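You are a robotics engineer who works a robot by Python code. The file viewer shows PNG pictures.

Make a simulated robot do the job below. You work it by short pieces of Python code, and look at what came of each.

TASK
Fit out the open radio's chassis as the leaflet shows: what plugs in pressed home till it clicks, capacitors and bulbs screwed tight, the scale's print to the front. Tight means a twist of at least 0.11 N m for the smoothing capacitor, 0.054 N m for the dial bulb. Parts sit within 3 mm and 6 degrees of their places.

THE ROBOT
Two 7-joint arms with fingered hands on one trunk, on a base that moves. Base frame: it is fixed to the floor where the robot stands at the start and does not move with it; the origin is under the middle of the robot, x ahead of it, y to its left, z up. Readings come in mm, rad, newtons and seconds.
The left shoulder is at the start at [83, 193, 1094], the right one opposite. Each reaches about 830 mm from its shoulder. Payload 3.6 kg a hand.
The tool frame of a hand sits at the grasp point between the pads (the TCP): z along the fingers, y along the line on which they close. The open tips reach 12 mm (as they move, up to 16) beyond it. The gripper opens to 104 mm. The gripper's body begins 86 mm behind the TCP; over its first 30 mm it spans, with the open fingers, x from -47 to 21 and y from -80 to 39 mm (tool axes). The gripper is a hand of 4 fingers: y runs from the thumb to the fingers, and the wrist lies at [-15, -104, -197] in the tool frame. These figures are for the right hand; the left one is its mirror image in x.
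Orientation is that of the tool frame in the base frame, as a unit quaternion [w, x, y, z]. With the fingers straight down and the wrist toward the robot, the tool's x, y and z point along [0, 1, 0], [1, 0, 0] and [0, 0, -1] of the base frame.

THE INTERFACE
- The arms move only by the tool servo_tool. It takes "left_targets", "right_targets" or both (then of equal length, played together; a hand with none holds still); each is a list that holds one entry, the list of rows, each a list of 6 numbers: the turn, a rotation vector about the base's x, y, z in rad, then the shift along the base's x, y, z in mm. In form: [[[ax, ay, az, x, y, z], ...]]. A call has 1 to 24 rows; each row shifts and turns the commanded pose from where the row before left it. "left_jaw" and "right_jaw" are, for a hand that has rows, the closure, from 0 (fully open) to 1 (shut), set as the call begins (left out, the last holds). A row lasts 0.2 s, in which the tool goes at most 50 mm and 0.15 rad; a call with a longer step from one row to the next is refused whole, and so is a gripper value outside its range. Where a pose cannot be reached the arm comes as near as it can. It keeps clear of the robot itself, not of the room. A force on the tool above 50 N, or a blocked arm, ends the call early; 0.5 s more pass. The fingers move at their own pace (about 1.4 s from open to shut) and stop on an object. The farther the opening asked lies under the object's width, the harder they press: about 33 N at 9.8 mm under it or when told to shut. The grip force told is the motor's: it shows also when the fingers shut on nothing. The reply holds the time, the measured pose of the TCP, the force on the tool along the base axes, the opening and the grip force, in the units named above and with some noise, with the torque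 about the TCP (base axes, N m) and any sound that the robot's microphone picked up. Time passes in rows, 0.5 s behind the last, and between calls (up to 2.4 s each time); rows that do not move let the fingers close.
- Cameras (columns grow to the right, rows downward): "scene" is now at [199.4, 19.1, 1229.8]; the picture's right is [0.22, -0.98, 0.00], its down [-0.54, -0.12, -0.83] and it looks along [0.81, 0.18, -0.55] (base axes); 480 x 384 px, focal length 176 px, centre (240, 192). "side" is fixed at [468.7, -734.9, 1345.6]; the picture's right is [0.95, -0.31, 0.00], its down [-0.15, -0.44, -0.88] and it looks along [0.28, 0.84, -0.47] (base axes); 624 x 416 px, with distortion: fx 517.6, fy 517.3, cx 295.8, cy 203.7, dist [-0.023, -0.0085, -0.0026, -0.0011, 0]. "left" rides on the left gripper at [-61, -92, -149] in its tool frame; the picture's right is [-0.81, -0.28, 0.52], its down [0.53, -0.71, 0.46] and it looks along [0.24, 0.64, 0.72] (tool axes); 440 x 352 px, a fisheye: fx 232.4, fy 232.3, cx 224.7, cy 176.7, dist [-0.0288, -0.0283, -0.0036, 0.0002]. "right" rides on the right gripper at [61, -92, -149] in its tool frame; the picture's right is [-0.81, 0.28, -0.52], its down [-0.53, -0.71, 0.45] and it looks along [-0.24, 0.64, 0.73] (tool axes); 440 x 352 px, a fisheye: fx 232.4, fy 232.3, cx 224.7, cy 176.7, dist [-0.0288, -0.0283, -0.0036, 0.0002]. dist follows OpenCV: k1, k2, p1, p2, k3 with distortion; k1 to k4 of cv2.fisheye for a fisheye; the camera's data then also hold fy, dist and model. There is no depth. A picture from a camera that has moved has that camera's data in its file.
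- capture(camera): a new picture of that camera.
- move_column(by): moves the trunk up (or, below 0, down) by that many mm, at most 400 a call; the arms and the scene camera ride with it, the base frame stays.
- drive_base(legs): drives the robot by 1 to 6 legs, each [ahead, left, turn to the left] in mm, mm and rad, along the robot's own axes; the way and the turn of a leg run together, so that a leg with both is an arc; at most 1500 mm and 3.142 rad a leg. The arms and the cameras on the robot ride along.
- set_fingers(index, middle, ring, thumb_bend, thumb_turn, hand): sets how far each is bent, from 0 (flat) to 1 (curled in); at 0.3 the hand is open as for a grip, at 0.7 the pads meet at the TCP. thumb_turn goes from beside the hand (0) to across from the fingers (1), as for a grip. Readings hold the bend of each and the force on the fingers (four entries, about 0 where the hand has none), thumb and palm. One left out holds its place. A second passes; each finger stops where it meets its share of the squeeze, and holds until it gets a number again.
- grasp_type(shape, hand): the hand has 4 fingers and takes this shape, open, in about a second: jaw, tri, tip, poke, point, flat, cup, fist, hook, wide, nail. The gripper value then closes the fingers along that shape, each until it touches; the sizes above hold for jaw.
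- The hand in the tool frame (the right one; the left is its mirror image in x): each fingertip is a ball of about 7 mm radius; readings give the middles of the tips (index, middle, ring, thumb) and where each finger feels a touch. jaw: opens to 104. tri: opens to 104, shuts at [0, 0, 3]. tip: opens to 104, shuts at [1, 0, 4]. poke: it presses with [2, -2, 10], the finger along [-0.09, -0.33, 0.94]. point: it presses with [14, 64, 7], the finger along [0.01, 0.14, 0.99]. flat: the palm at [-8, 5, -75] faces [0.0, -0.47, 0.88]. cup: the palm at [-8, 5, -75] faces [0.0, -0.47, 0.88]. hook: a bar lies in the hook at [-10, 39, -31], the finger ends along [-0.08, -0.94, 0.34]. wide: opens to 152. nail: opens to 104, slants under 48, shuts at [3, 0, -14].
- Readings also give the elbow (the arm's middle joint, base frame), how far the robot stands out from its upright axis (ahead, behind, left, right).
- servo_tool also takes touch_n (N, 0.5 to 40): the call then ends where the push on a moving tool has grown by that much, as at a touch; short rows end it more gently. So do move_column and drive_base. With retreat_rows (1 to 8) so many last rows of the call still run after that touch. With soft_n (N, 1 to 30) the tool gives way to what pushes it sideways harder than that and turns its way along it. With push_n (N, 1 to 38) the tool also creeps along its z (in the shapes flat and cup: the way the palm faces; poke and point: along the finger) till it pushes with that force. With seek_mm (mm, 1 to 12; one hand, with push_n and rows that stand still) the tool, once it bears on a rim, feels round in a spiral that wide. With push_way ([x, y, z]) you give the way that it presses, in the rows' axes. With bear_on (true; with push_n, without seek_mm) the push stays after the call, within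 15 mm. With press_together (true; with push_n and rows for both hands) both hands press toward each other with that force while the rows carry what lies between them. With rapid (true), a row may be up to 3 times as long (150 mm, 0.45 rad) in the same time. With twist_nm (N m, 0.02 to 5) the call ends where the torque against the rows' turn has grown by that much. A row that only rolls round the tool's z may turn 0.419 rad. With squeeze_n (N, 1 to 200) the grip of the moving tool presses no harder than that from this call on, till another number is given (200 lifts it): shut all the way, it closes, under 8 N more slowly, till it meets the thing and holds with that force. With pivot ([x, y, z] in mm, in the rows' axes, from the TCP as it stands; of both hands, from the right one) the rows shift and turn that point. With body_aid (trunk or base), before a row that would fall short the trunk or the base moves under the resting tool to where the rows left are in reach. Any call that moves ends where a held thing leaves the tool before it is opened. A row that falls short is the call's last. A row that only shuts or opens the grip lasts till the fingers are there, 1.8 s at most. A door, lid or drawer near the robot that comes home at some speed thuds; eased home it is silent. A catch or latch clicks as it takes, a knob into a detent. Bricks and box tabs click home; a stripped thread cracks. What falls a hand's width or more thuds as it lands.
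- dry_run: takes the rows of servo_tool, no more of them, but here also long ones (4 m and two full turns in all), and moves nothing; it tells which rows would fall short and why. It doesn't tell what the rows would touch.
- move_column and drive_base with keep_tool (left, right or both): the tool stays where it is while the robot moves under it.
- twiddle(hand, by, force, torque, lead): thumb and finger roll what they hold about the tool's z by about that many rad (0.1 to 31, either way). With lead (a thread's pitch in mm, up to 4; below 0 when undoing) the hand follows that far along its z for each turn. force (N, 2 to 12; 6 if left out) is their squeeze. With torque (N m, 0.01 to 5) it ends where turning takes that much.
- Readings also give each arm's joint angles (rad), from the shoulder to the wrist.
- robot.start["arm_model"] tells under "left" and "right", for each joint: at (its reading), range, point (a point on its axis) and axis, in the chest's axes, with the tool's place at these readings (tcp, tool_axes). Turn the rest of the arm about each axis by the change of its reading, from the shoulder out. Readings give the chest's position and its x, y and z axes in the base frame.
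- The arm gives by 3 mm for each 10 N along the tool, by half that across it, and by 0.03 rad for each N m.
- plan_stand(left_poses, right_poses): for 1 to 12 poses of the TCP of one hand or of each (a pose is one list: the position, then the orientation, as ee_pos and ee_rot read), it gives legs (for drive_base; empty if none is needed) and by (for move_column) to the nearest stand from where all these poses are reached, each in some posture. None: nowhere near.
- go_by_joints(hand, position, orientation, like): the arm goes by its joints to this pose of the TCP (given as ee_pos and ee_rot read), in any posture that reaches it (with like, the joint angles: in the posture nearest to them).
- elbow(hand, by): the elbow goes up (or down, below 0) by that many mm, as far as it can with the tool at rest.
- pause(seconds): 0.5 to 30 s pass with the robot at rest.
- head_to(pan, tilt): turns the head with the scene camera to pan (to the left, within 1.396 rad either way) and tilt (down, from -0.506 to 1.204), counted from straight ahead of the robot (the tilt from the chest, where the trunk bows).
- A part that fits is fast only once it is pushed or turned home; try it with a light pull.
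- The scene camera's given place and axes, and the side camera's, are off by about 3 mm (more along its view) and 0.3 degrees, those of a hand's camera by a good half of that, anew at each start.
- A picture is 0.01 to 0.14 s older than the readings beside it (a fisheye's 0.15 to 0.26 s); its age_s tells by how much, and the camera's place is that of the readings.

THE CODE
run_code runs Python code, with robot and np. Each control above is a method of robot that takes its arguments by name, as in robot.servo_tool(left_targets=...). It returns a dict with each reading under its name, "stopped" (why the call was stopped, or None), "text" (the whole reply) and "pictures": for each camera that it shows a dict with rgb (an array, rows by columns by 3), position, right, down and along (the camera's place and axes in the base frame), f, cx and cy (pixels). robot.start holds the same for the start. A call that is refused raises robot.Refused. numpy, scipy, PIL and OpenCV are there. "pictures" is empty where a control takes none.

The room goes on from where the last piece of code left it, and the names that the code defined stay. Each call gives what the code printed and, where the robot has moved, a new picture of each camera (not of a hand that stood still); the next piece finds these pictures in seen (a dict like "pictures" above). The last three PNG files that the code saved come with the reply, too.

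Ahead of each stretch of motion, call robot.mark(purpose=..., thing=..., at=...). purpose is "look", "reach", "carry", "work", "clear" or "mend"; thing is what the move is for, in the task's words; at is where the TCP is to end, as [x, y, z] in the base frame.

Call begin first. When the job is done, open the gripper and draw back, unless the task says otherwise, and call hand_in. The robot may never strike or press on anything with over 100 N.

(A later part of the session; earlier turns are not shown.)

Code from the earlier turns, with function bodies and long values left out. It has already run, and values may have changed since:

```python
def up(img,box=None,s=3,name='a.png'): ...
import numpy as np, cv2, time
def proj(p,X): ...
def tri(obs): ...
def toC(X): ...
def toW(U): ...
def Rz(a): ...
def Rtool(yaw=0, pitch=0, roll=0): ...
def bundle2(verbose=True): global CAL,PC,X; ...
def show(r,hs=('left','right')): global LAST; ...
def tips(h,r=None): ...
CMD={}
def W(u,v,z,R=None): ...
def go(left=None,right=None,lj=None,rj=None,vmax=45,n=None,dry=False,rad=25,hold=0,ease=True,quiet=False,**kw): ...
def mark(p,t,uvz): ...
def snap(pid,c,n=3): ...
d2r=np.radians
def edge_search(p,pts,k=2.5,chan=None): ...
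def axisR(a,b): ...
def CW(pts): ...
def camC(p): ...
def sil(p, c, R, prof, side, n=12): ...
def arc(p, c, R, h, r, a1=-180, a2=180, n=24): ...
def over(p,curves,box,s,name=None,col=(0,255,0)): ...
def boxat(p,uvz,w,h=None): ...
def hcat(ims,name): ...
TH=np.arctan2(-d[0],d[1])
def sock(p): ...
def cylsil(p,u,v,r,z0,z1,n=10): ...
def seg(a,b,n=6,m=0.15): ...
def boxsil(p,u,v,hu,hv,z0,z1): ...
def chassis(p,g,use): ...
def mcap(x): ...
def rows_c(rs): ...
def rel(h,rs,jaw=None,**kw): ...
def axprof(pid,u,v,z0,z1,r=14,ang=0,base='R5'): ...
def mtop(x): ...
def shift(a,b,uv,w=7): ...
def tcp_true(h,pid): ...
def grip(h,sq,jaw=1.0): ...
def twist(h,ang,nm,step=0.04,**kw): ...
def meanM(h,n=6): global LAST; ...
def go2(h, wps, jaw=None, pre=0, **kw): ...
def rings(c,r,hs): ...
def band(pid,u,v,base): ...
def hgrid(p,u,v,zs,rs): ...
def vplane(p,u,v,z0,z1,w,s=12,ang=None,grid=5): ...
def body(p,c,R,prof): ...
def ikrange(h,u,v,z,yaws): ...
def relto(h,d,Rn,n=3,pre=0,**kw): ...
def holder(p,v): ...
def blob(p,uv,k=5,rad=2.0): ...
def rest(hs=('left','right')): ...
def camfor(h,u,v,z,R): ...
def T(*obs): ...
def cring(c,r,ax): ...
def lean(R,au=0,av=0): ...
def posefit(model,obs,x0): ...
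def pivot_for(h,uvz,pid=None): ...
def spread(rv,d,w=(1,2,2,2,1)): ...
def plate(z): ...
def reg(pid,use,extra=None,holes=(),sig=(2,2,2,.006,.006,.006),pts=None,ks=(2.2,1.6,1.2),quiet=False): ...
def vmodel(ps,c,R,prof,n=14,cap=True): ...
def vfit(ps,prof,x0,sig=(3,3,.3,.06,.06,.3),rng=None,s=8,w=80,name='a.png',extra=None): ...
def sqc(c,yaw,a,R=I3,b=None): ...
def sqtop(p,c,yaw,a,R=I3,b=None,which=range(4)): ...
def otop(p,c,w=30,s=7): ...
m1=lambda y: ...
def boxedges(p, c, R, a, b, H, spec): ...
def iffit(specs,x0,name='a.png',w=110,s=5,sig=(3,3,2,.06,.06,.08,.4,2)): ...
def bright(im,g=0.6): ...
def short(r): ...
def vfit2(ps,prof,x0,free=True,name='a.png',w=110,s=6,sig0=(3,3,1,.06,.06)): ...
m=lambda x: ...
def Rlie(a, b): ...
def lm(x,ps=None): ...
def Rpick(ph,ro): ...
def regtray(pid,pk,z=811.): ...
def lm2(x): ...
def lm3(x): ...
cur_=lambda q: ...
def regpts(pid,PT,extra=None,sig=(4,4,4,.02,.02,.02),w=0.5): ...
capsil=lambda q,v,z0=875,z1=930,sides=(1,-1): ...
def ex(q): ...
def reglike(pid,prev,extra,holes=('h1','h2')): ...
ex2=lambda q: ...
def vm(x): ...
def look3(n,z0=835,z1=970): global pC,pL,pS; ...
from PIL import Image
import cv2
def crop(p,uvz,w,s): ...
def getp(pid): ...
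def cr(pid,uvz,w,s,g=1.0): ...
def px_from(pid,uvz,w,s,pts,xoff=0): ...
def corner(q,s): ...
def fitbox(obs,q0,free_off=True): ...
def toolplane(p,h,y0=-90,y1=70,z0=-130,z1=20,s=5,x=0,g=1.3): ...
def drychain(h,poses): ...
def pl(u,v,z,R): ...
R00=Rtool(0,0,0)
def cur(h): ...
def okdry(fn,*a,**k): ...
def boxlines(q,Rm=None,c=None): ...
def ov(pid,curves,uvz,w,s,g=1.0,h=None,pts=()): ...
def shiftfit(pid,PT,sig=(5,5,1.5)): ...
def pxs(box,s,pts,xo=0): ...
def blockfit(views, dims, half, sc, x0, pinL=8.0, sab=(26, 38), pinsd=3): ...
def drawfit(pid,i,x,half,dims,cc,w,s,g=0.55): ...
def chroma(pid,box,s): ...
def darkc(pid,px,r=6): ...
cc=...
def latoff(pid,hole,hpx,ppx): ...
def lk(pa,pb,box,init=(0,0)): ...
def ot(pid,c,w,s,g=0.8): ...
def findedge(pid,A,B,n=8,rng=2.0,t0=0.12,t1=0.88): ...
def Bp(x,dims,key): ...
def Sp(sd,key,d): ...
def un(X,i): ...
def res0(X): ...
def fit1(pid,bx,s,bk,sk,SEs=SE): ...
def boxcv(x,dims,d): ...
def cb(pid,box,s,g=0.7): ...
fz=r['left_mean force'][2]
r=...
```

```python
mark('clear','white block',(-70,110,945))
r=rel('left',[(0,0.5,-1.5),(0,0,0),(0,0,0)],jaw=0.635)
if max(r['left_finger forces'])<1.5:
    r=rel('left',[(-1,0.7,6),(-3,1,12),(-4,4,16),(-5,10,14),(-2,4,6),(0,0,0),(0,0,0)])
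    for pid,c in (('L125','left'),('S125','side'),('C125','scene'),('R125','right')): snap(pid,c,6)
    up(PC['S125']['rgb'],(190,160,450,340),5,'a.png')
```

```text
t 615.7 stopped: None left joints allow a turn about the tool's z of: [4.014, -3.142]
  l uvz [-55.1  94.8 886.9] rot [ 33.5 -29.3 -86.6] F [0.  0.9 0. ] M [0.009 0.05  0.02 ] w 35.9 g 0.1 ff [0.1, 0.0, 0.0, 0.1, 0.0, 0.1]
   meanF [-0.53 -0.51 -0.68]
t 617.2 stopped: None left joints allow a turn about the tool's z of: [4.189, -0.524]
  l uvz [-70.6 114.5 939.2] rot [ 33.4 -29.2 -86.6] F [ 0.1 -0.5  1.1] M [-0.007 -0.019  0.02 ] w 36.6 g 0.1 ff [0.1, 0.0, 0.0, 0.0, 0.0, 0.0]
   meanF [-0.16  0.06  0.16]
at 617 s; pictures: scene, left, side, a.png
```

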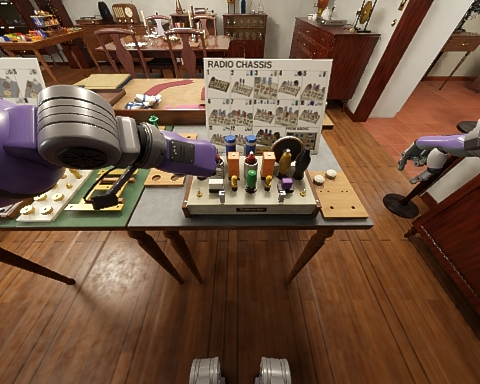

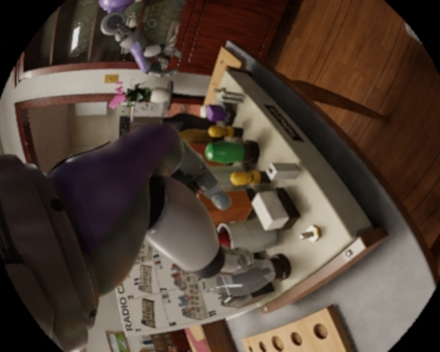

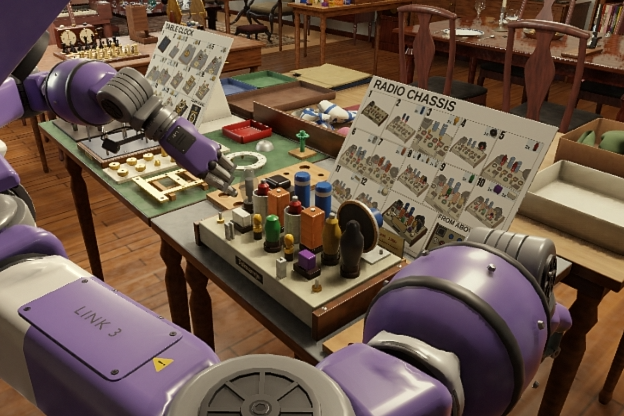

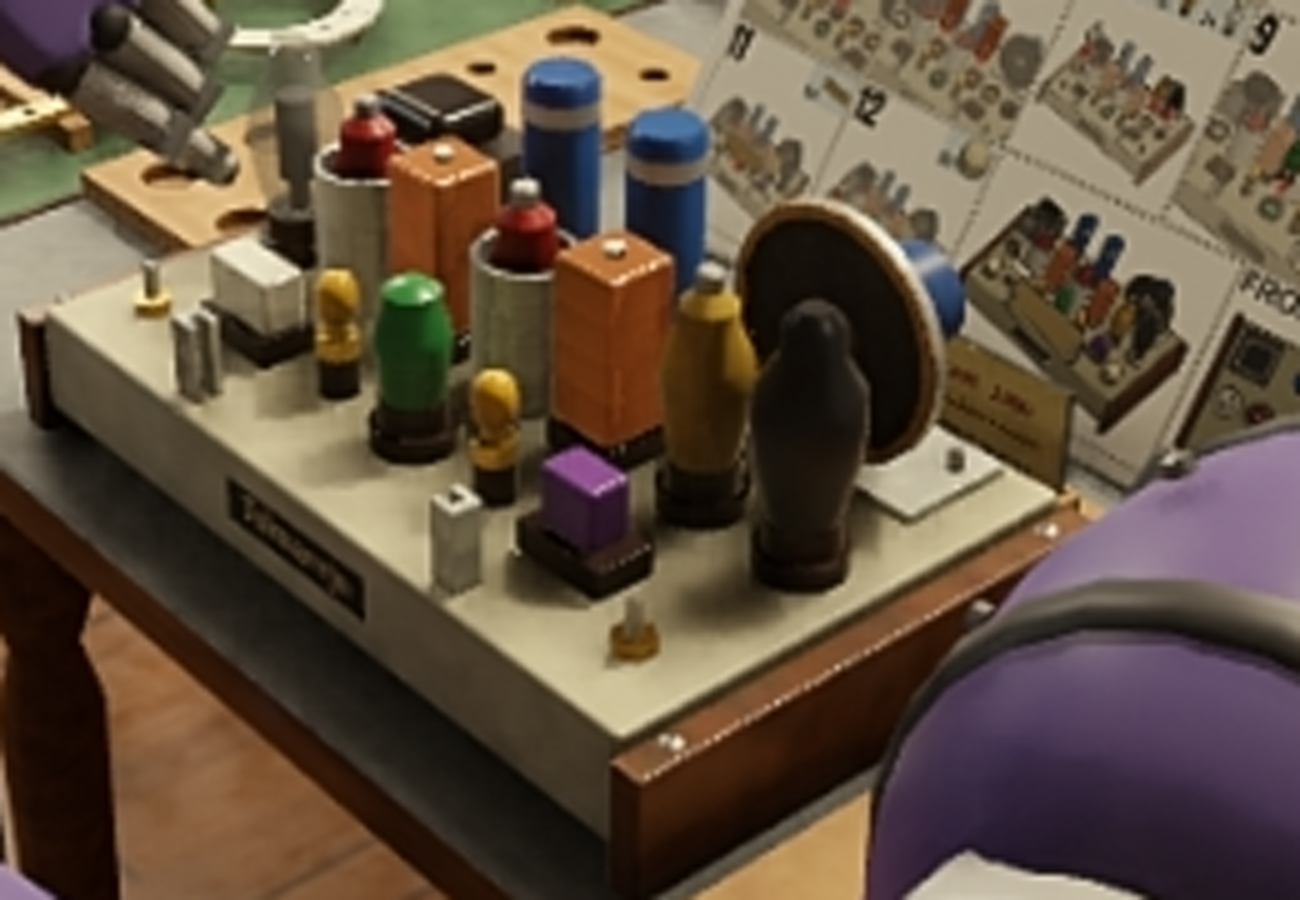

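```python
def cand(uvz,dmax):
    c_=[]
    for pid,p in PC.items():
        if pid[0] in 'LR' and 'rgb' in p:
            X_=toW(np.array(uvz,float));e=np.array(p['position'])-X_;dist=np.linalg.norm(e)
            px=proj(p,X_).ravel()
            hid=(px[0]>205 and px[1]>120) if pid[0]=='R' else (px[0]<240 and px[1]>120)
            if 15<px[0]<425 and 15<px[1]<337 and np.hypot(px[0]-225,px[1]-177)<215 and dist<dmax and e@np.array(p['along'])<0 and not hid: c_.append((round(dist),round(np.degrees(np.arcsin(e[2]/dist))),pid))
    return sorted(c_)
print(cand((140,-59,850),380)[:40]);print(cand((-90,73,886),230)[:30]);print(cand((-90,-73,886),230)[:30])
```

```text
[(240, 52, 'R61'), (284, 62, 'L47'), (285, 55, 'L13'), (289, 54, 'L5'), (294, 60, 'L9'), (297, 57, 'L12'), (312, 57, 'L4'), (330, 42, 'L67'), (330, 44, 'L70'), (333, 43, 'L66'), (334, 46, 'L69'), (339, 44, 'L53'), (358, 33, 'R74'), (358, 33, 'R75'), (358, 33, 'R77'), (358, 33, 'R78'), (358, 33, 'R79'), (359, 33, 'R100'), (359, 33, 'R72'), (359, 33, 'R87'), (359, 33, 'R88'), (359, 33, 'R96'), (360, 33, 'R76'), (361, 31, 'L73a'), (363, 32, 'L73b'), (364, 50, 'L65'), (375, 36, 'L51')]
[(169, 69, 'R26'), (169, 74, 'L100'), (173, 29, 'L121'), (173, 67, 'R25'), (174, 28, 'L122'), (174, 31, 'L113'), (175, 69, 'R22'), (176, 30, 'L120'), (176, 31, 'L119'), (176, 68, 'R23'), (176, 68, 'R24'), (179, 33, 'L112'), (179, 75, 'L98'), (179, 75, 'L99'), (181, 65, 'R21'), (181, 75, 'L97'), (184, 60, 'R33'), (187, 61, 'R32'), (187, 66, 'R20'), (192, 68, 'R19'), (195, 76, 'L96'), (199, 73, 'L7'), (203, 78, 'L53'), (204, 63, 'L67'), (207, 73, 'L6'), (209, 52, 'R31'), (210, 58, 'L59'), (211, 55, 'R30'), (211, 65, 'L66'), (216, 56, 'R29')]
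[(149, 40, 'L108'), (153, 42, 'L107'), (157, 43, 'L106'), (164, 46, 'L105'), (191, 65, 'R30'), (192, 73, 'L67'), (193, 82, 'L78'), (195, 79, 'L70'), (197, 65, 'R29'), (198, 28, 'R18'), (199, 73, 'L66'), (209, 81, 'L69'), (210, 34, 'R17'), (211, 85, 'L77'), (216, 65, 'L56'), (226, 46, 'L100')]
at 617 s; pictures: none, as the robot has not moved
```

```python
cs=(140,-59,835)
ims=[ov(p,[],cs,170,4,0.8) for p in ('R61','L47','L13','L9')]
Image.fromarray(np.vstack([np.hstack(ims[:2]),np.hstack(ims[2:])])).save('a.png')
print([boxat(PC[p],cs,170) for p in ('R61','L47','L13','L9')])
ims=[ot(p,(-90,73,886),14,18,0.8) for p in ('R26','L100','R22')];ims2=[ot(p,(-90,-73,886),14,18,0.8) for p in ('L108','L78','L67')]
Image.fromarray(np.vstack([np.hstack(ims),np.hstack(ims2)])).save('b.png')
```

```text
[(0, 55, 170, 225), (161, 182, 331, 352), (205, 90, 375, 260), (265, 85, 435, 255)]
at 617 s; pictures: a.png, b.png
```

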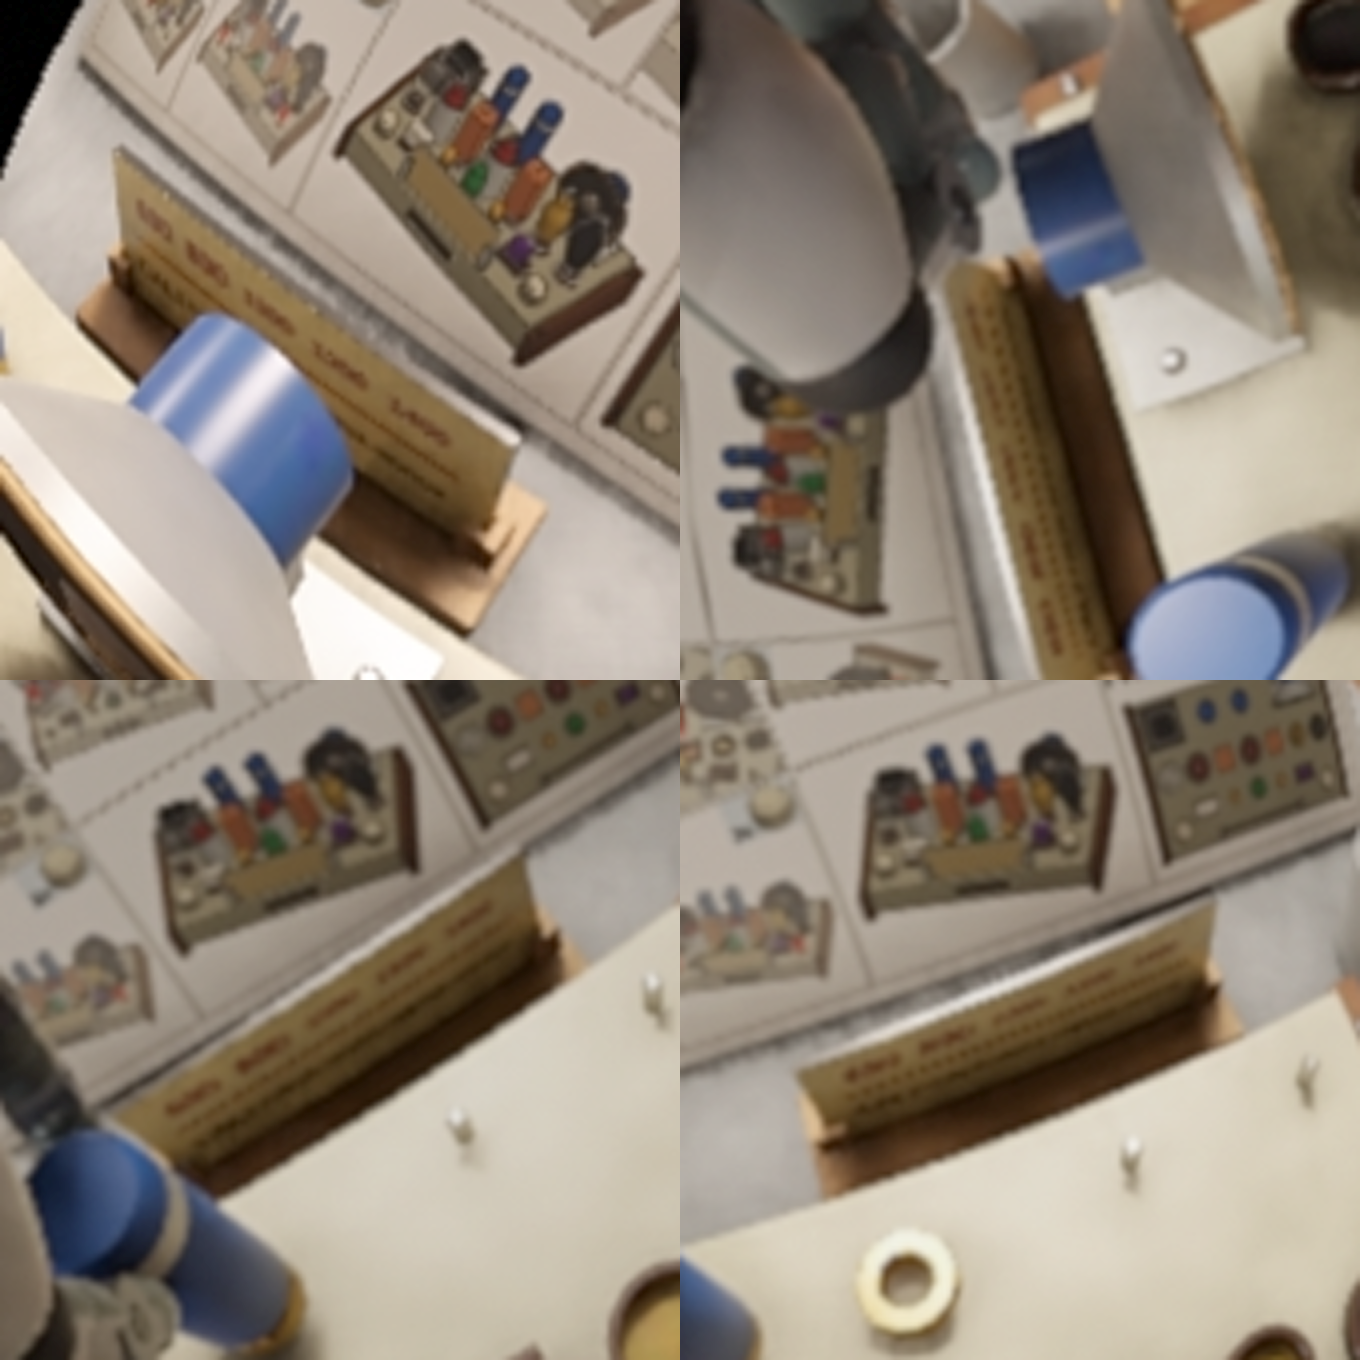

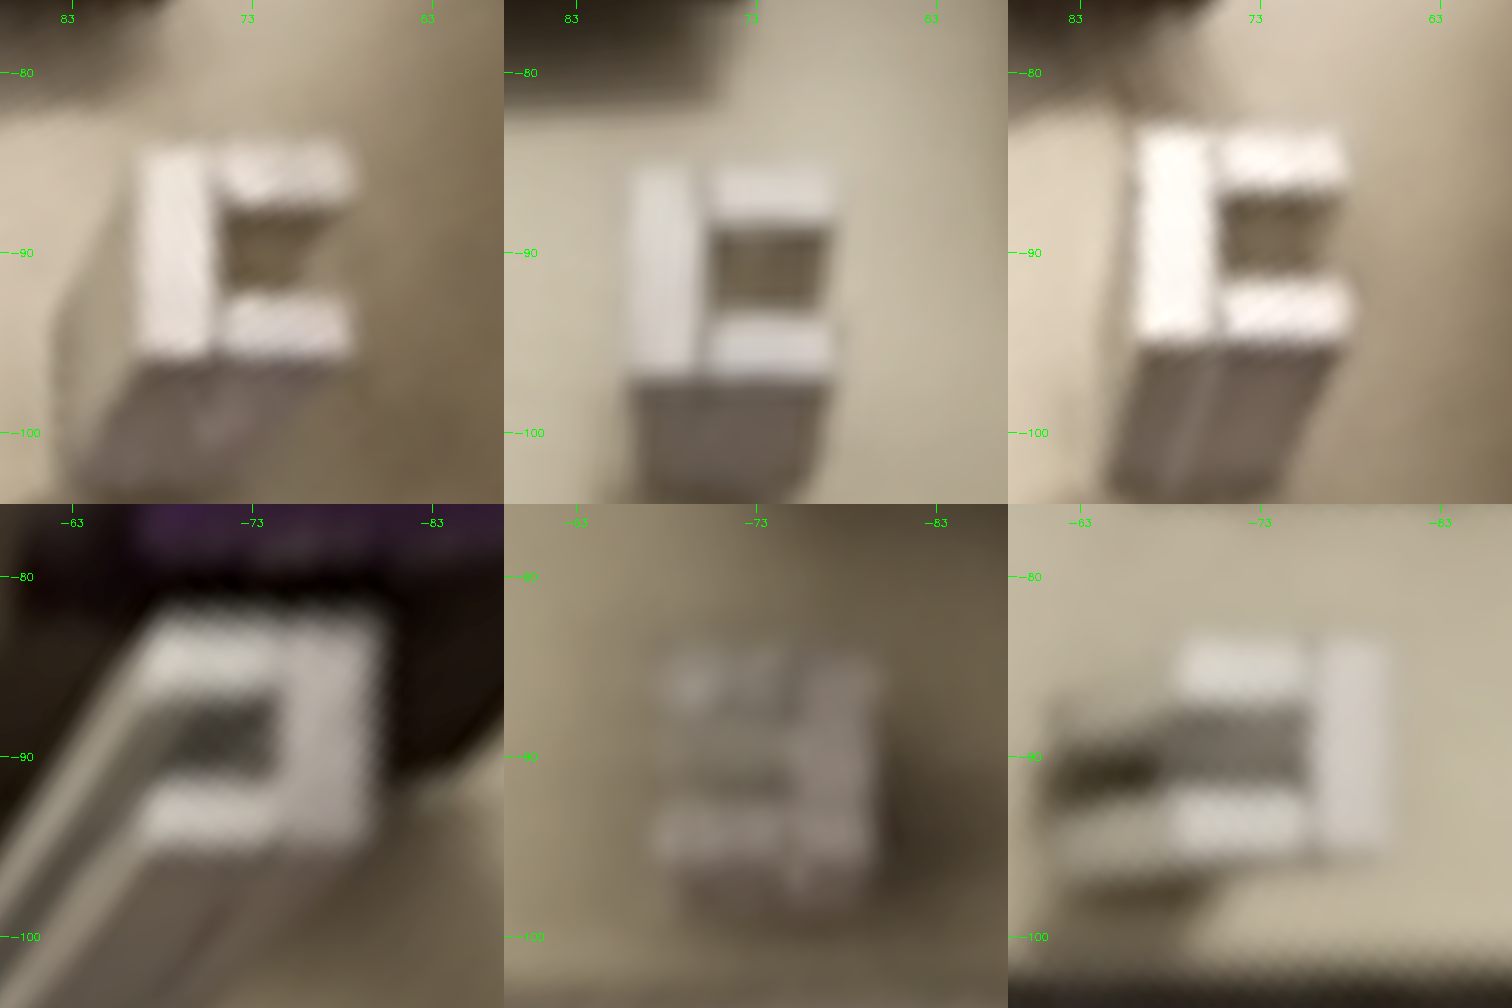

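```python
def P1(box,s,pt,off=(0,0)): return np.array([(pt[0]-off[0]+.5)/s-.5+box[0],(pt[1]-off[1]+.5)/s-.5+box[1]])
TL=tri([(PC['R61'],P1((0,55),4,(113,153))),(PC['L9'],P1((265,85),4,(797,1072),(680,680)))])
TR=tri([(PC['R61'],P1((0,55),4,(513,445))),(PC['L9'],P1((265,85),4,(1215,902),(680,680))),(PC['L13'],P1((205,90),4,(522,858),(0,680))),(PC['S125'],P1((190,160),5,(1066,398)))])
print(TL,TR)
f3=lambda t: np.array(t[0] if isinstance(t,tuple) else t)
print(toC(f3(TL)).round(1),toC(f3(TR)).round(1))
def vp(pid,u,v0,v1,z0,z1,s,g=0.8):
    vs=np.arange(v0,v1,-1/s);zs=np.arange(z1,z0,-1/s);Vv,Z=np.meshgrid(vs,zs)
    X=np.stack([np.full(Z.size,u),Vv.ravel(),Z.ravel()],1);Xw=np.array([715.119,16.785,0])+X@Rz(TH).T
    px=proj(PC[pid],Xw).reshape(Z.shape+(2,)).astype(np.float32)
    im=np.ascontiguousarray(bright(cv2.remap(PC[pid]['rgb'],px[...,0],px[...,1],cv2.INTER_CUBIC),g))
    for v in range(int(np.ceil(v1/10))*10,int(v0)+1,10):
        t=int((v0-v)*s);cv2.line(im,(t,0),(t,8),(0,255,0));cv2.putText(im,str(v),(t-12,20),0,0.35,(0,255,0))
    for z in range(int(np.ceil(z0/10))*10,int(z1)+1,10):
        t=int((z1-z)*s);cv2.line(im,(0,t),(8,t),(0,255,0));cv2.putText(im,str(z),(10,t+4),0,0.35,(0,255,0))
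    return im
Image.fromarray(np.vstack([vp('R61',138,35,-155,790,875,6),vp('L9',138,35,-155,790,875,6)])).save('a.png')
```

```text
(array([835.694,  79.484, 865.225]), array([-0.047,  0.053, -0.028, -0.075])) (array([893.266, -55.608, 860.187]), array([-0.74 ,  1.126, -0.347, -0.202, -0.81 , -1.246,  0.196,  0.124]))
[135.2  13.8 865.2] [ 138.9 -133.   860.2]
at 617 s; pictures: a.png
```

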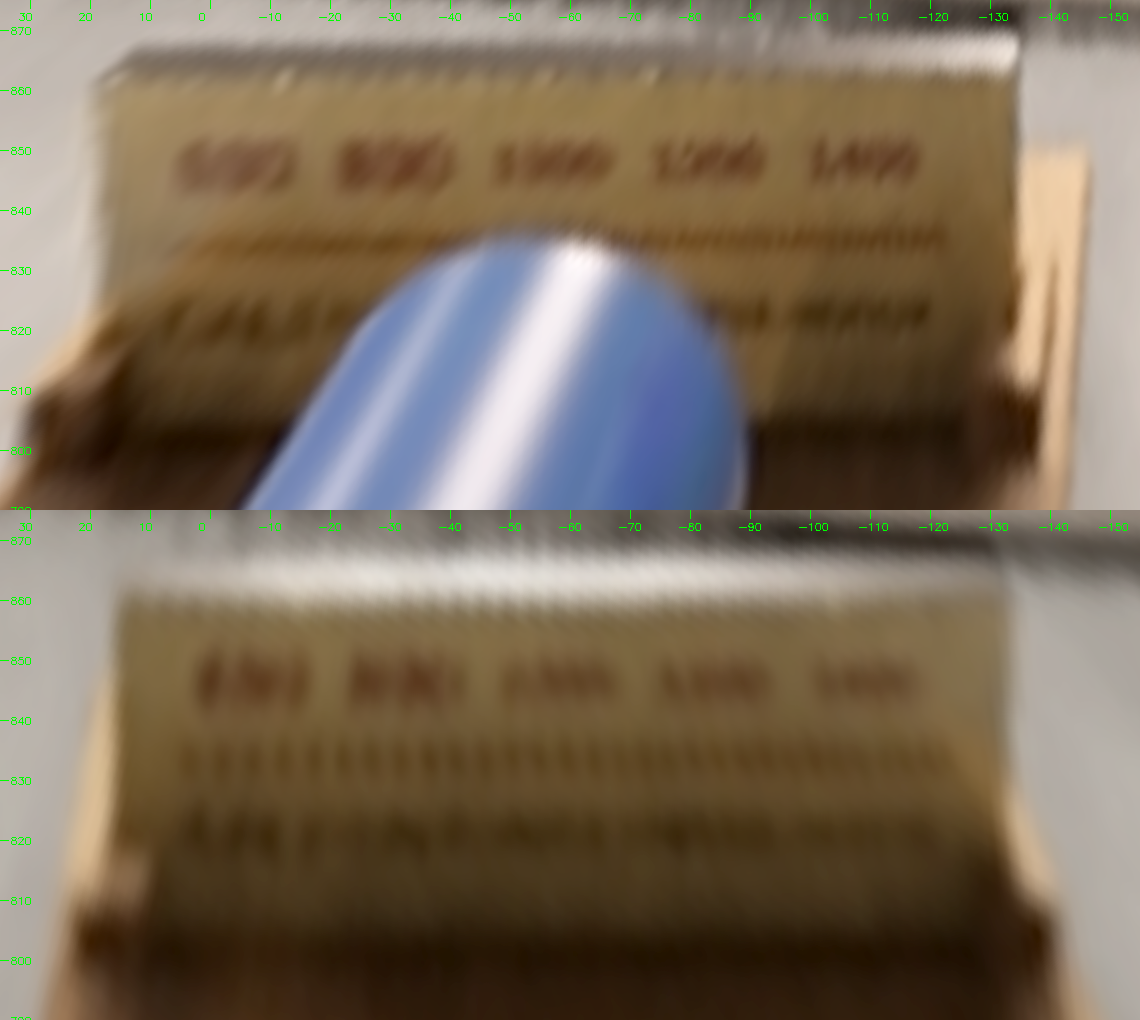

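```python
CMD.clear()
RL=Rtool(d2r(-90),0,d2r(30))
args=dict(left=[W(-72,175,935,RL)],right=[W(110,-262,960,R00),W(146,-110,968,R00),W(141,-59,935,R00),W(140,-59,885,R00)])
if okdry(go,**args):
    mark('reach','scale',(140,-59,885))
    r=robot.grasp_type(shape='tri',hand='right');show(r)
    r=go(rj=0.76,hold=3,**args)
    tips('right')
    for pid,c in (('R126','right'),('L126','left'),('S126','side')): snap(pid,c,6)
```

```text
t 618.1 stopped: None 
  l uvz [-70.7 114.7 939.3] rot [ 33.5 -29.1 -86.6] F [-0.   0.5  0.2] M [ 0.013 -0.048  0.02 ] w 36.6 g 0.0 ff [0.1, 0.0, 0.0, 0.0, 0.1, 0.0]
  r uvz [ -20.4 -425.7  884.7] rot [-0.2  0.   0.1] F [-0.2  0.2  0.3] M [ 0.    0.   -0.03] w 98.0 g 0.0 ff [0.0, 0.0, 0.0, 0.1, 0.0, 0.0]
t 621.6 stopped: None left joints allow a turn about the tool's z of: [3.491, -0.873] | right joints allow a turn about the tool's z of: [1.222, -0.524]
  l uvz [-72.3 173.6 937.3] rot [ 23.6 -23.6 -87.8] F [-0.7 -0.7 -0.4] M [-0.013 -0.006  0.01 ] w 36.6 g 0.1 ff [0.1, 0.1, 0.1, 0.0, 0.0, 0.0]
  r uvz [139.5 -58.6 886.2] rot [-0.2  0.  -0. ] F [ 0.2 -0.4  0. ] M [-0.015  0.017  0.   ] w 24.7 g 0.2 ff [0.0, 0.0, 0.0, 0.0, 0.1, 0.0]
  tips [[9.1, 18.6, 4.1], [-9.5, 19.9, 4.4], [-24.9, -8.4, -55.4], [0.4, -20.3, 3.0]] bend [0.61, 0.6, 0.95, 0.61, 1.0] q [2.232, 0.414, -1.778, 1.257, -1.981, 1.031, -2.136] elbow [-181. -259. 1118.]
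at 622 s; pictures: scene, right, left, side
```

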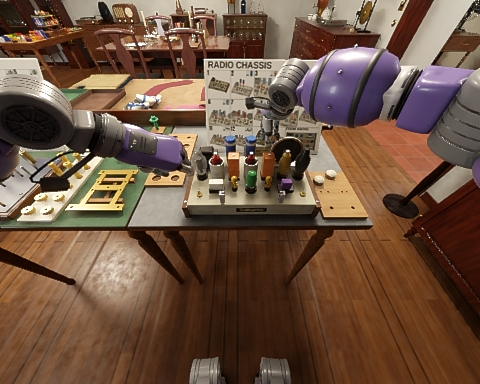

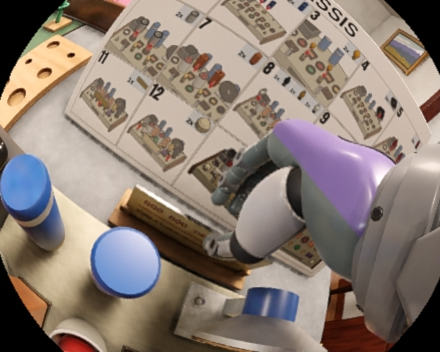

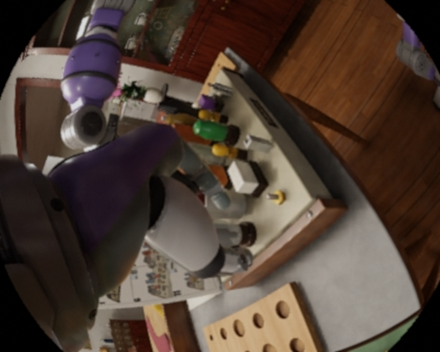

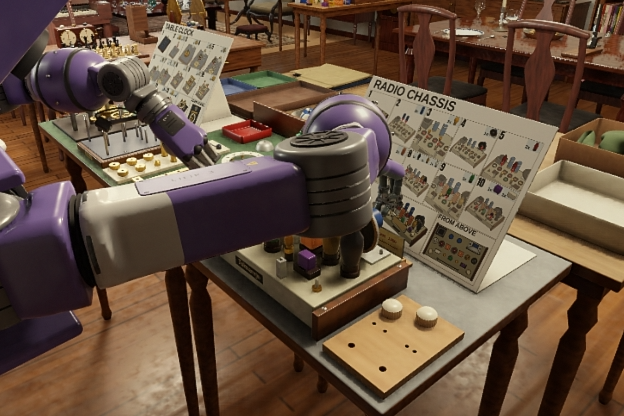

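```python
qS=np.array([140,-59,0,4,150,860.5,805])
cs=(140,-45,850)
hcat([ov('R126',[],cs,150,5,0.8),ov('R126',boxlines(qS),cs,150,5,0.8)],'a.png');print(boxat(PC['R126'],cs,150))
up(PC['R126']['rgb'],(60,50,240,190),7,'b.png')
hcat([ov('S126',[],(140,-100,860),90,8,0.8),ov('S126',boxlines(qS),(140,-100,860),90,8,0.8)],'c.png')
```

```text
(113, 150, 263, 300)
at 622 s; pictures: a.png, b.png, c.png
```

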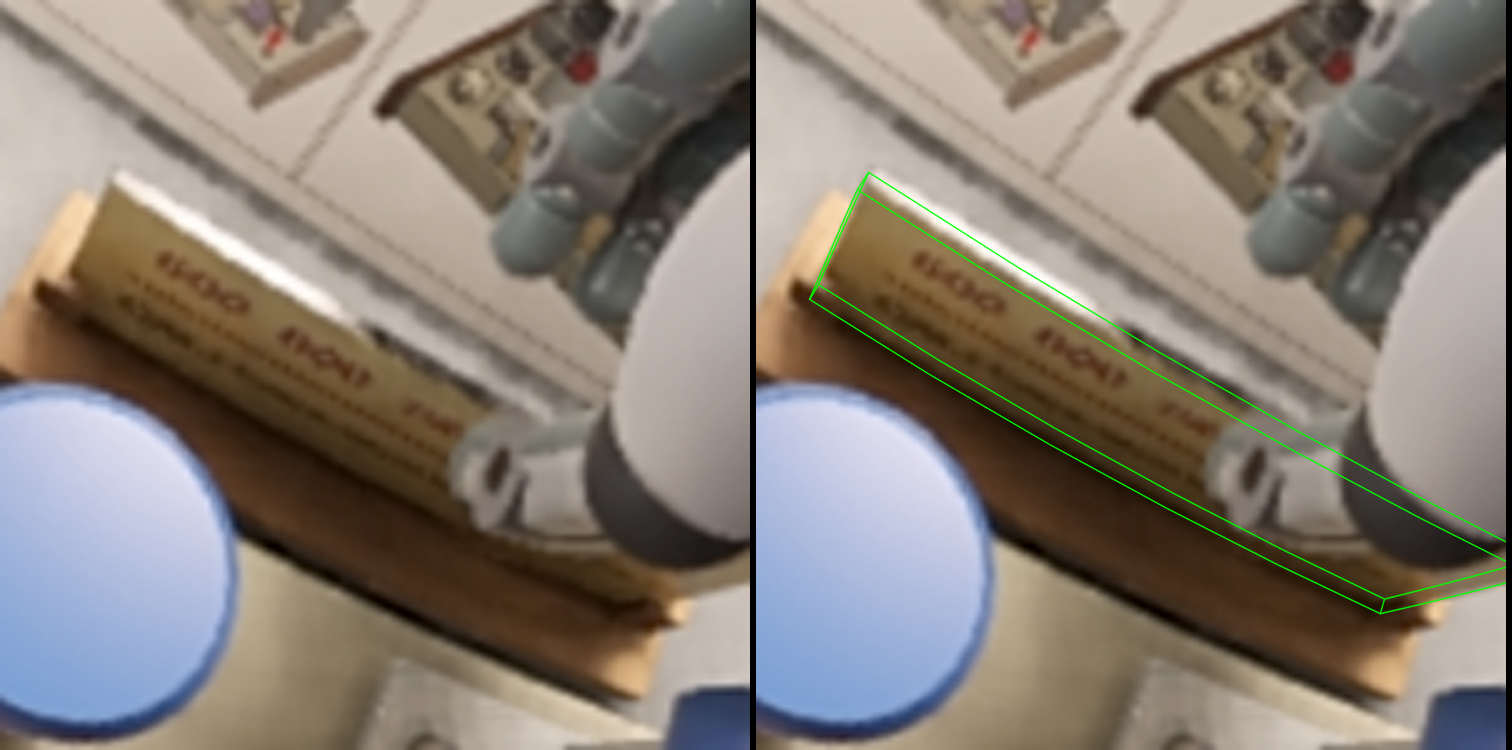

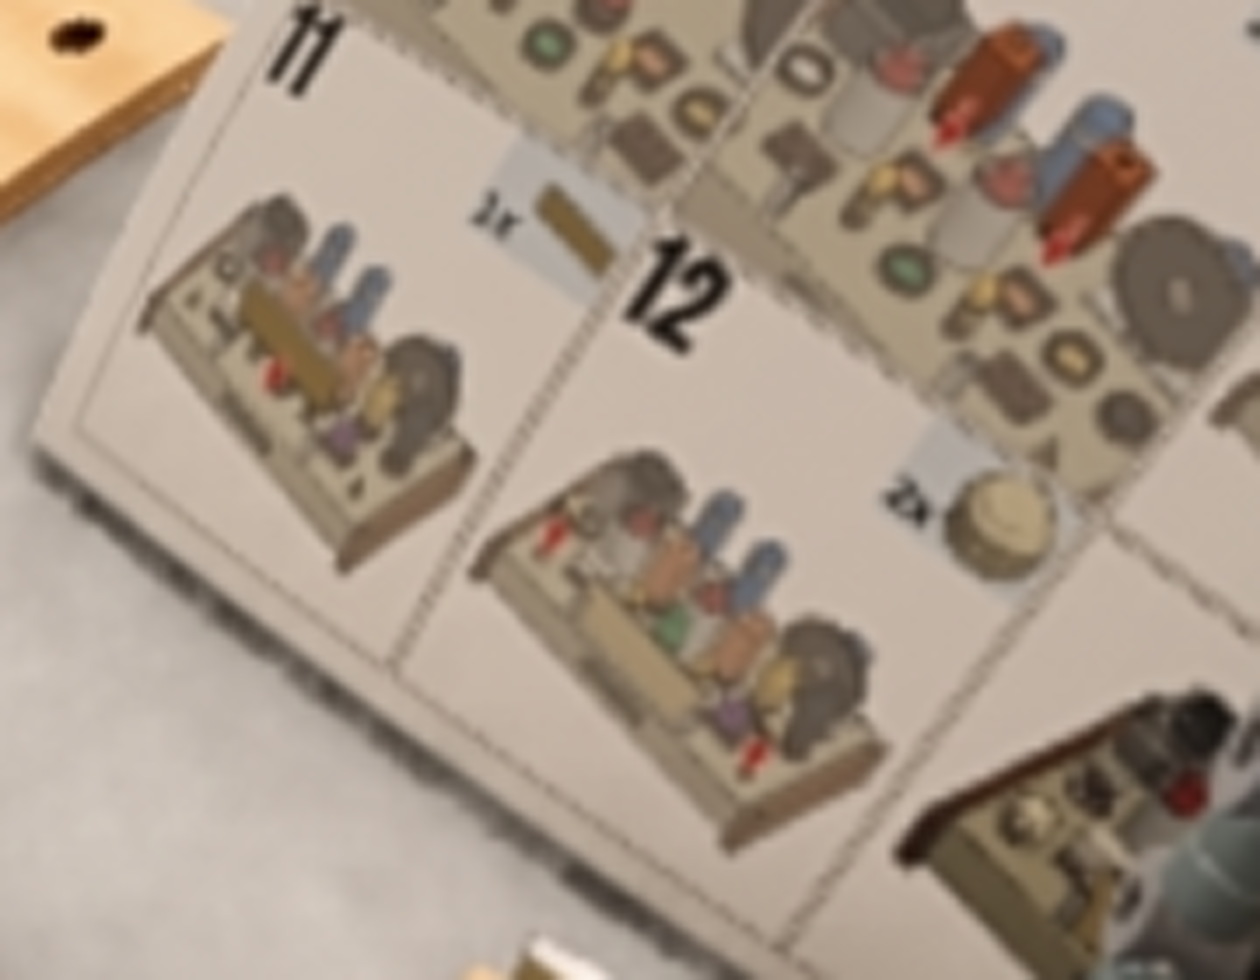

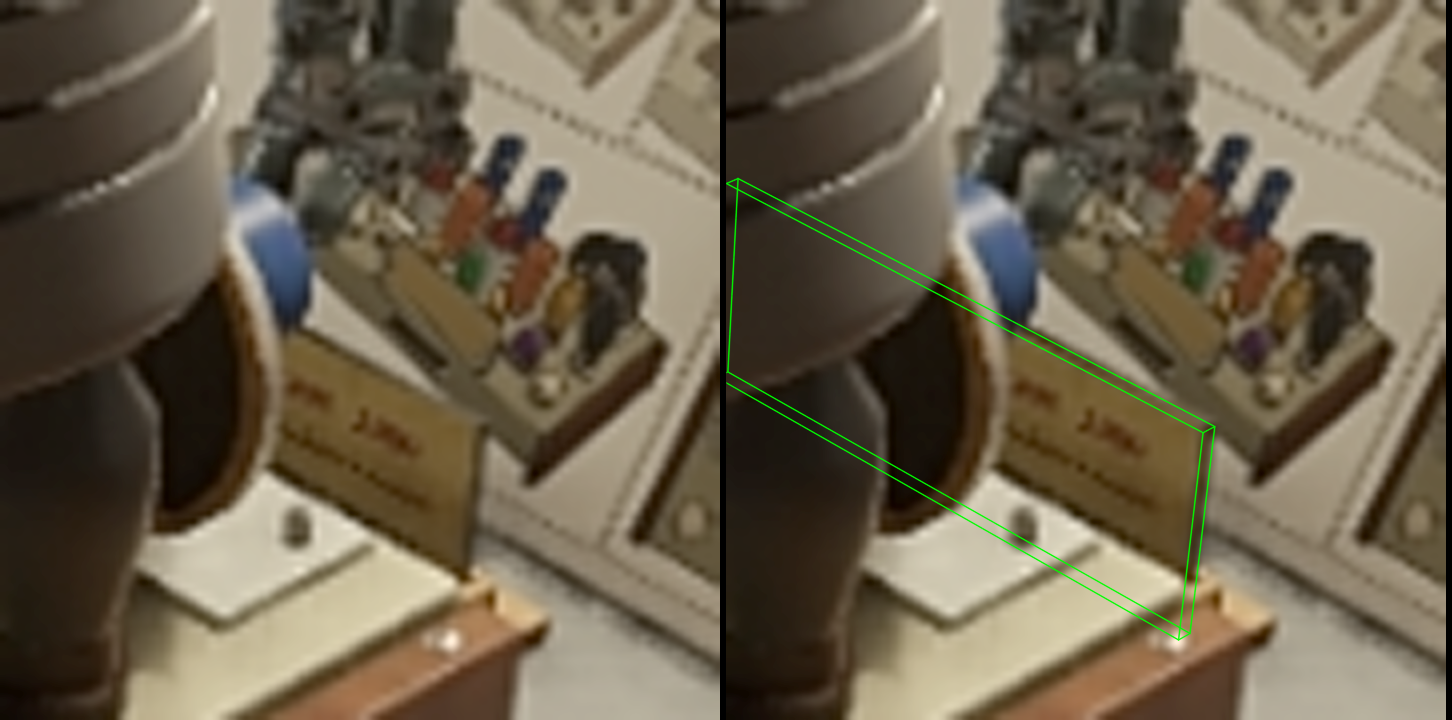

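```python
mark('reach','scale',(141,-59,855.5))
r=rel('right',[(1.0,-0.3,-5),(0.5,0,-5),(0,0,-5),(0,0,-5),(0,0,-5),(0,0,-3.5),(0,0,-1.5),(0,0,0),(0,0,0)],touch_n=4)
snap('R127','right',5)
hcat([ov('R127',[],cs,170,4.4,0.8),ov('R127',boxlines(qS+[1.3,0,0,0,0,0,0]),cs,170,4.4,0.8)],'a.png')
```

```text
t 623.6 stopped: None right joints allow a turn about the tool's z of: [1.222, -0.524]
  r uvz [142.  -59.1 856.2] rot [-0.2  0.  -0. ] F [-1.  -0.3 -0.4] M [-0.026 -0.011  0.02 ] w 24.7 g 0.1 ff [0.1, 0.0, 0.0, 0.0, 0.1, 0.0]
   meanF [-0.02 -0.41 -0.12]
at 624 s; pictures: scene, right, side, a.png
```

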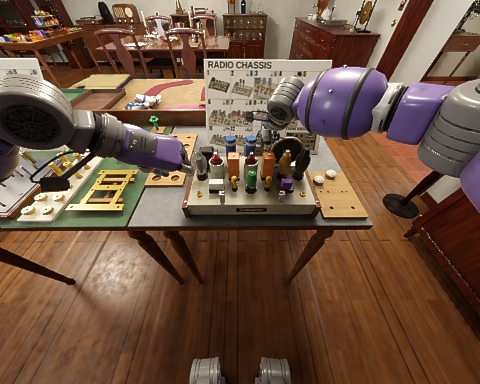

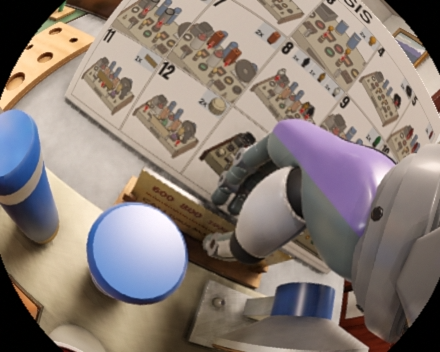

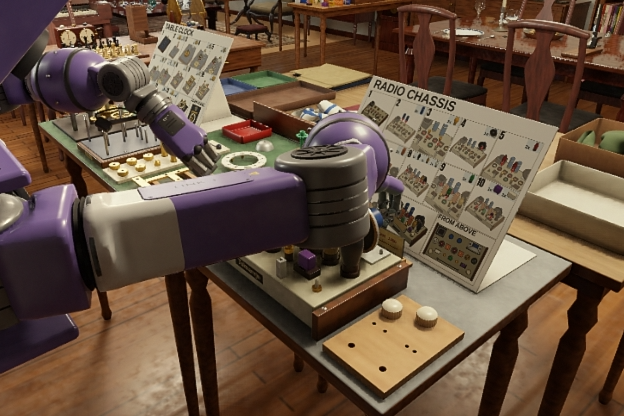

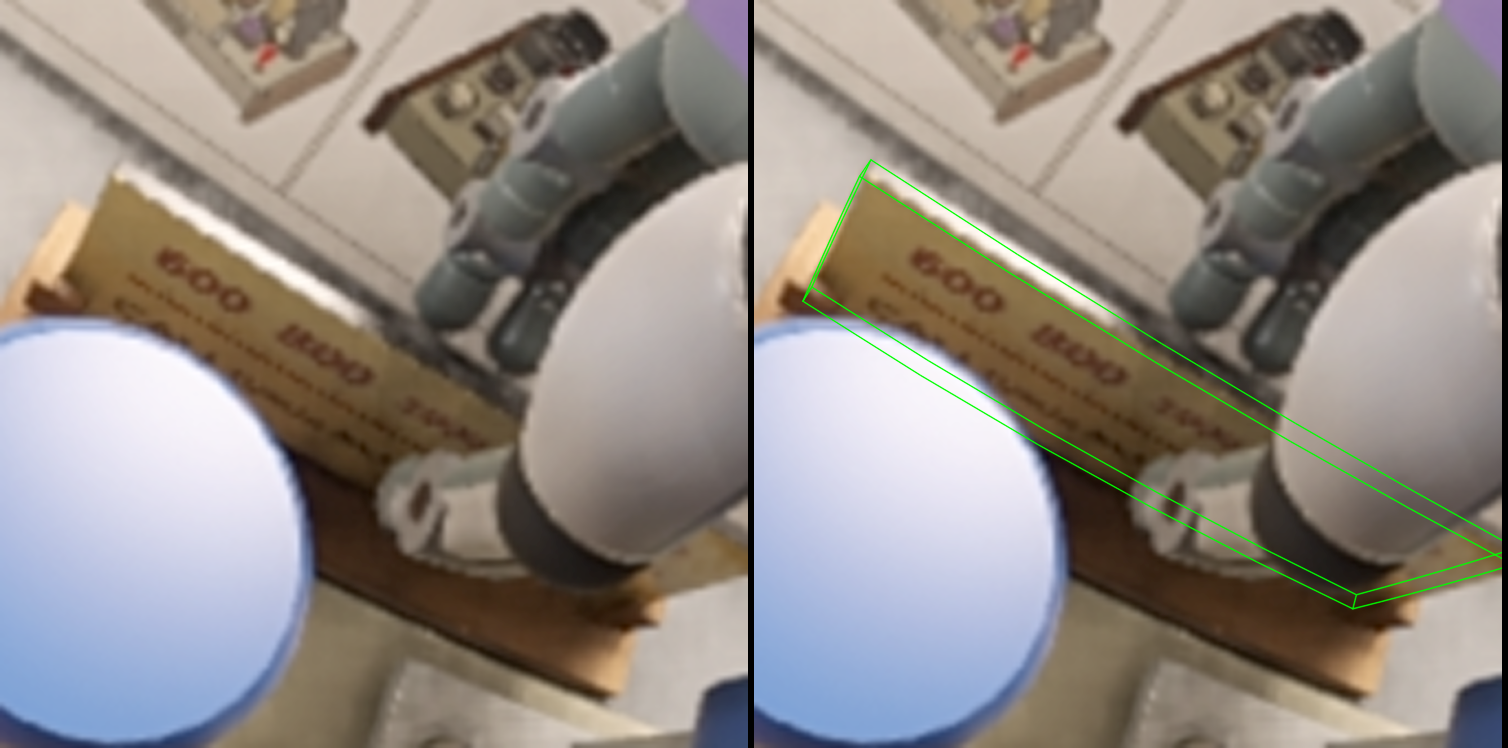

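```python
r=grip('right',20)
snap('R128','right',5)
hcat([ov('R128',[],cs,170,4.4,0.8),ov('R128',boxlines(qS+[1.3,0,0,0,0,0,0]),cs,170,4.4,0.8)],'a.png')
```

```text
t 625.1 stopped: None right joints allow a turn about the tool's z of: [1.222, -0.524]
  r uvz [142.1 -59.2 856.2] rot [-0.2  0.  -0. ] F [ 0.4  0.4 -0.1] M [-0.041  0.005  0.01 ] w 0.0 g 19.7 ff [3.9, 7.0, 0.0, 0.0, 11.1, 0.0]
  tips [[9.2, 8.2, 4.4], [-8.7, 6.1, 3.6], [-24.8, -6.8, -56.0], [-0.1, -8.1, 2.8]] bend [0.7, 0.7, 0.96, 0.7, 1.0] q [2.182, 0.403, -1.796, 1.237, -2.023, 0.986, -2.11] elbow [-179. -259. 1104.]
  touch [[9.1, 2.0, 3.7], [-8.2, 1.7, 4.5], None, [0.4, -1.5, 2.5]] meanF [ 0.02  0.05 -0.12]
at 625 s; pictures: scene, right, side, a.png
```

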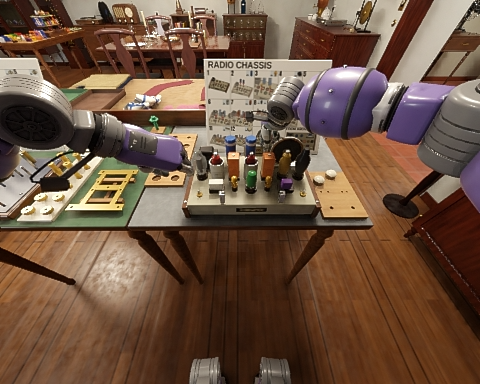

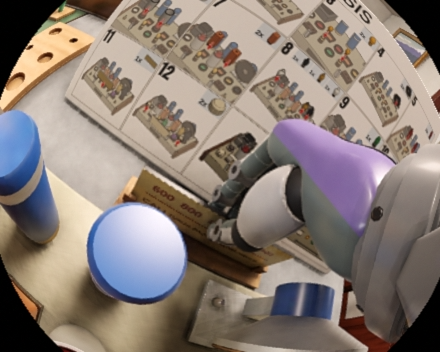

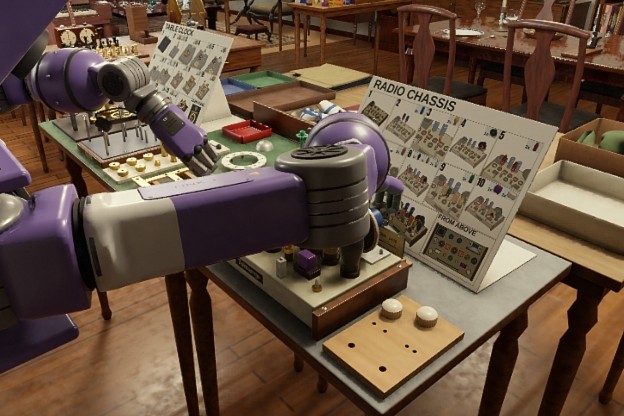

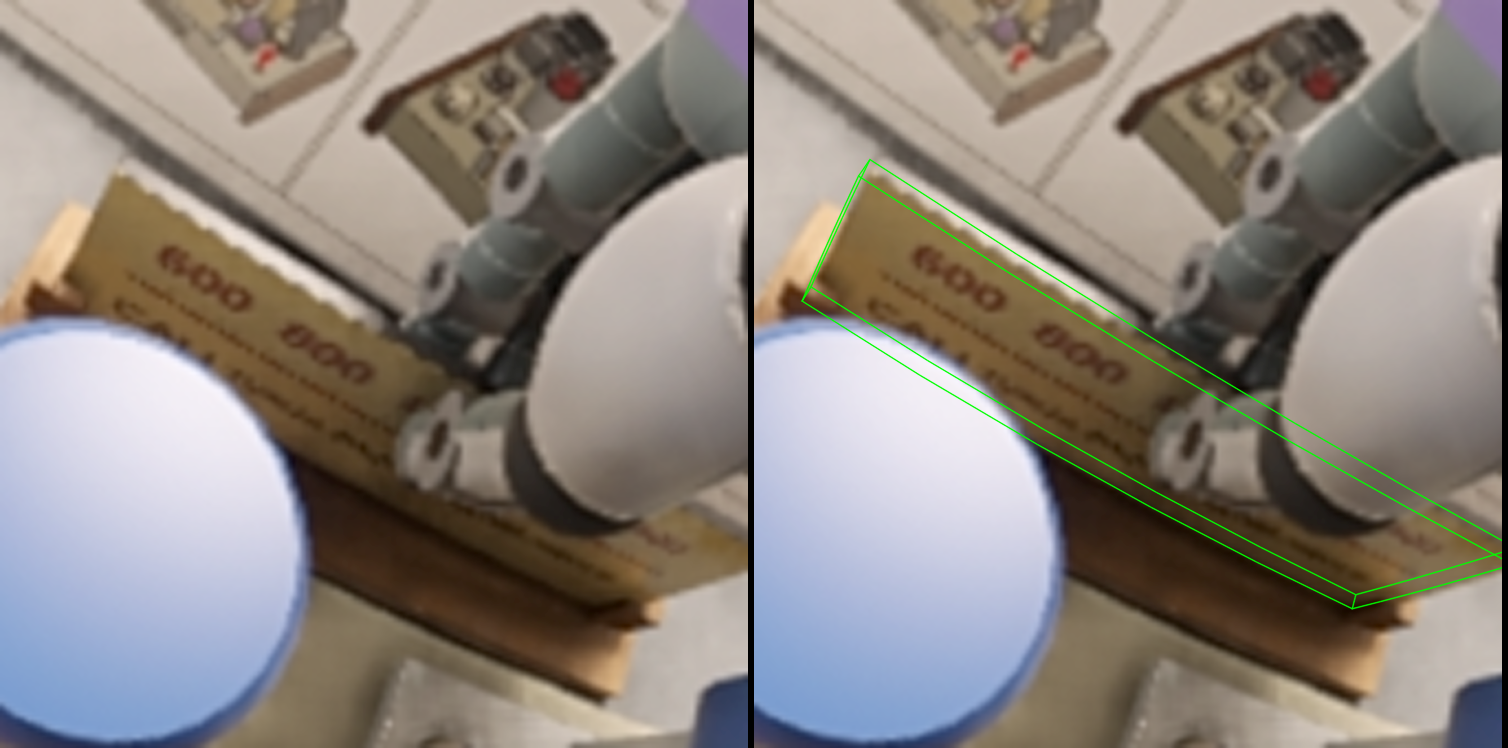

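```python
mark('carry','scale',(141,-59,900))
r=rel('right',[(0,0,1.5),(0,0,3),(0,0,4),(0,0,5),(0,0,6),(0,0,6),(0,0,4),(0,0,0),(0,0,0),(0,0,0)],touch_n=6)
tips('right');print(r['right_touch'])
snap('R129','right',5);snap('S129','side',5)
zt=toC(np.array(r['right_ee_pos']))[2]-856.2
q_=qS+[1.3,0,0,0,0,zt,zt]
hcat([ov('R129',boxlines(q_),(140,-45,870),190,4,0.8),ov('S129',boxlines(q_),(140,-100,870),95,8,0.8)],'a.png')
```

```text
t 627.5 stopped: None right joints allow a turn about the tool's z of: [1.222, -0.524]
  r uvz [142.1 -58.5 885.3] rot [-0.2  0.  -0. ] F [ 0.9  0.5 -0.6] M [-0.006  0.013 -0.02 ] w 0.0 g 20.1 ff [9.3, 10.7, 0.0, 0.0, 20.0, 0.0]
   meanF [-0.24  0.23 -0.38]
  tips [[9.2, 8.2, 4.4], [-10.8, 5.4, 4.1], [-25.2, -3.7, -65.4], [-0.2, -6.8, 3.2]] bend [0.7, 0.7, 1.0, 0.7, 1.0] q [2.225, 0.412, -1.773, 1.25, -1.983, 1.031, -2.14] elbow [-179. -258. 1117.]
[[9.0, 3.0, 4.5], [-9.5, 1.6, 4.6], None, [0.3, -2.2, 2.7]]
at 628 s; pictures: scene, right, side, a.png
```

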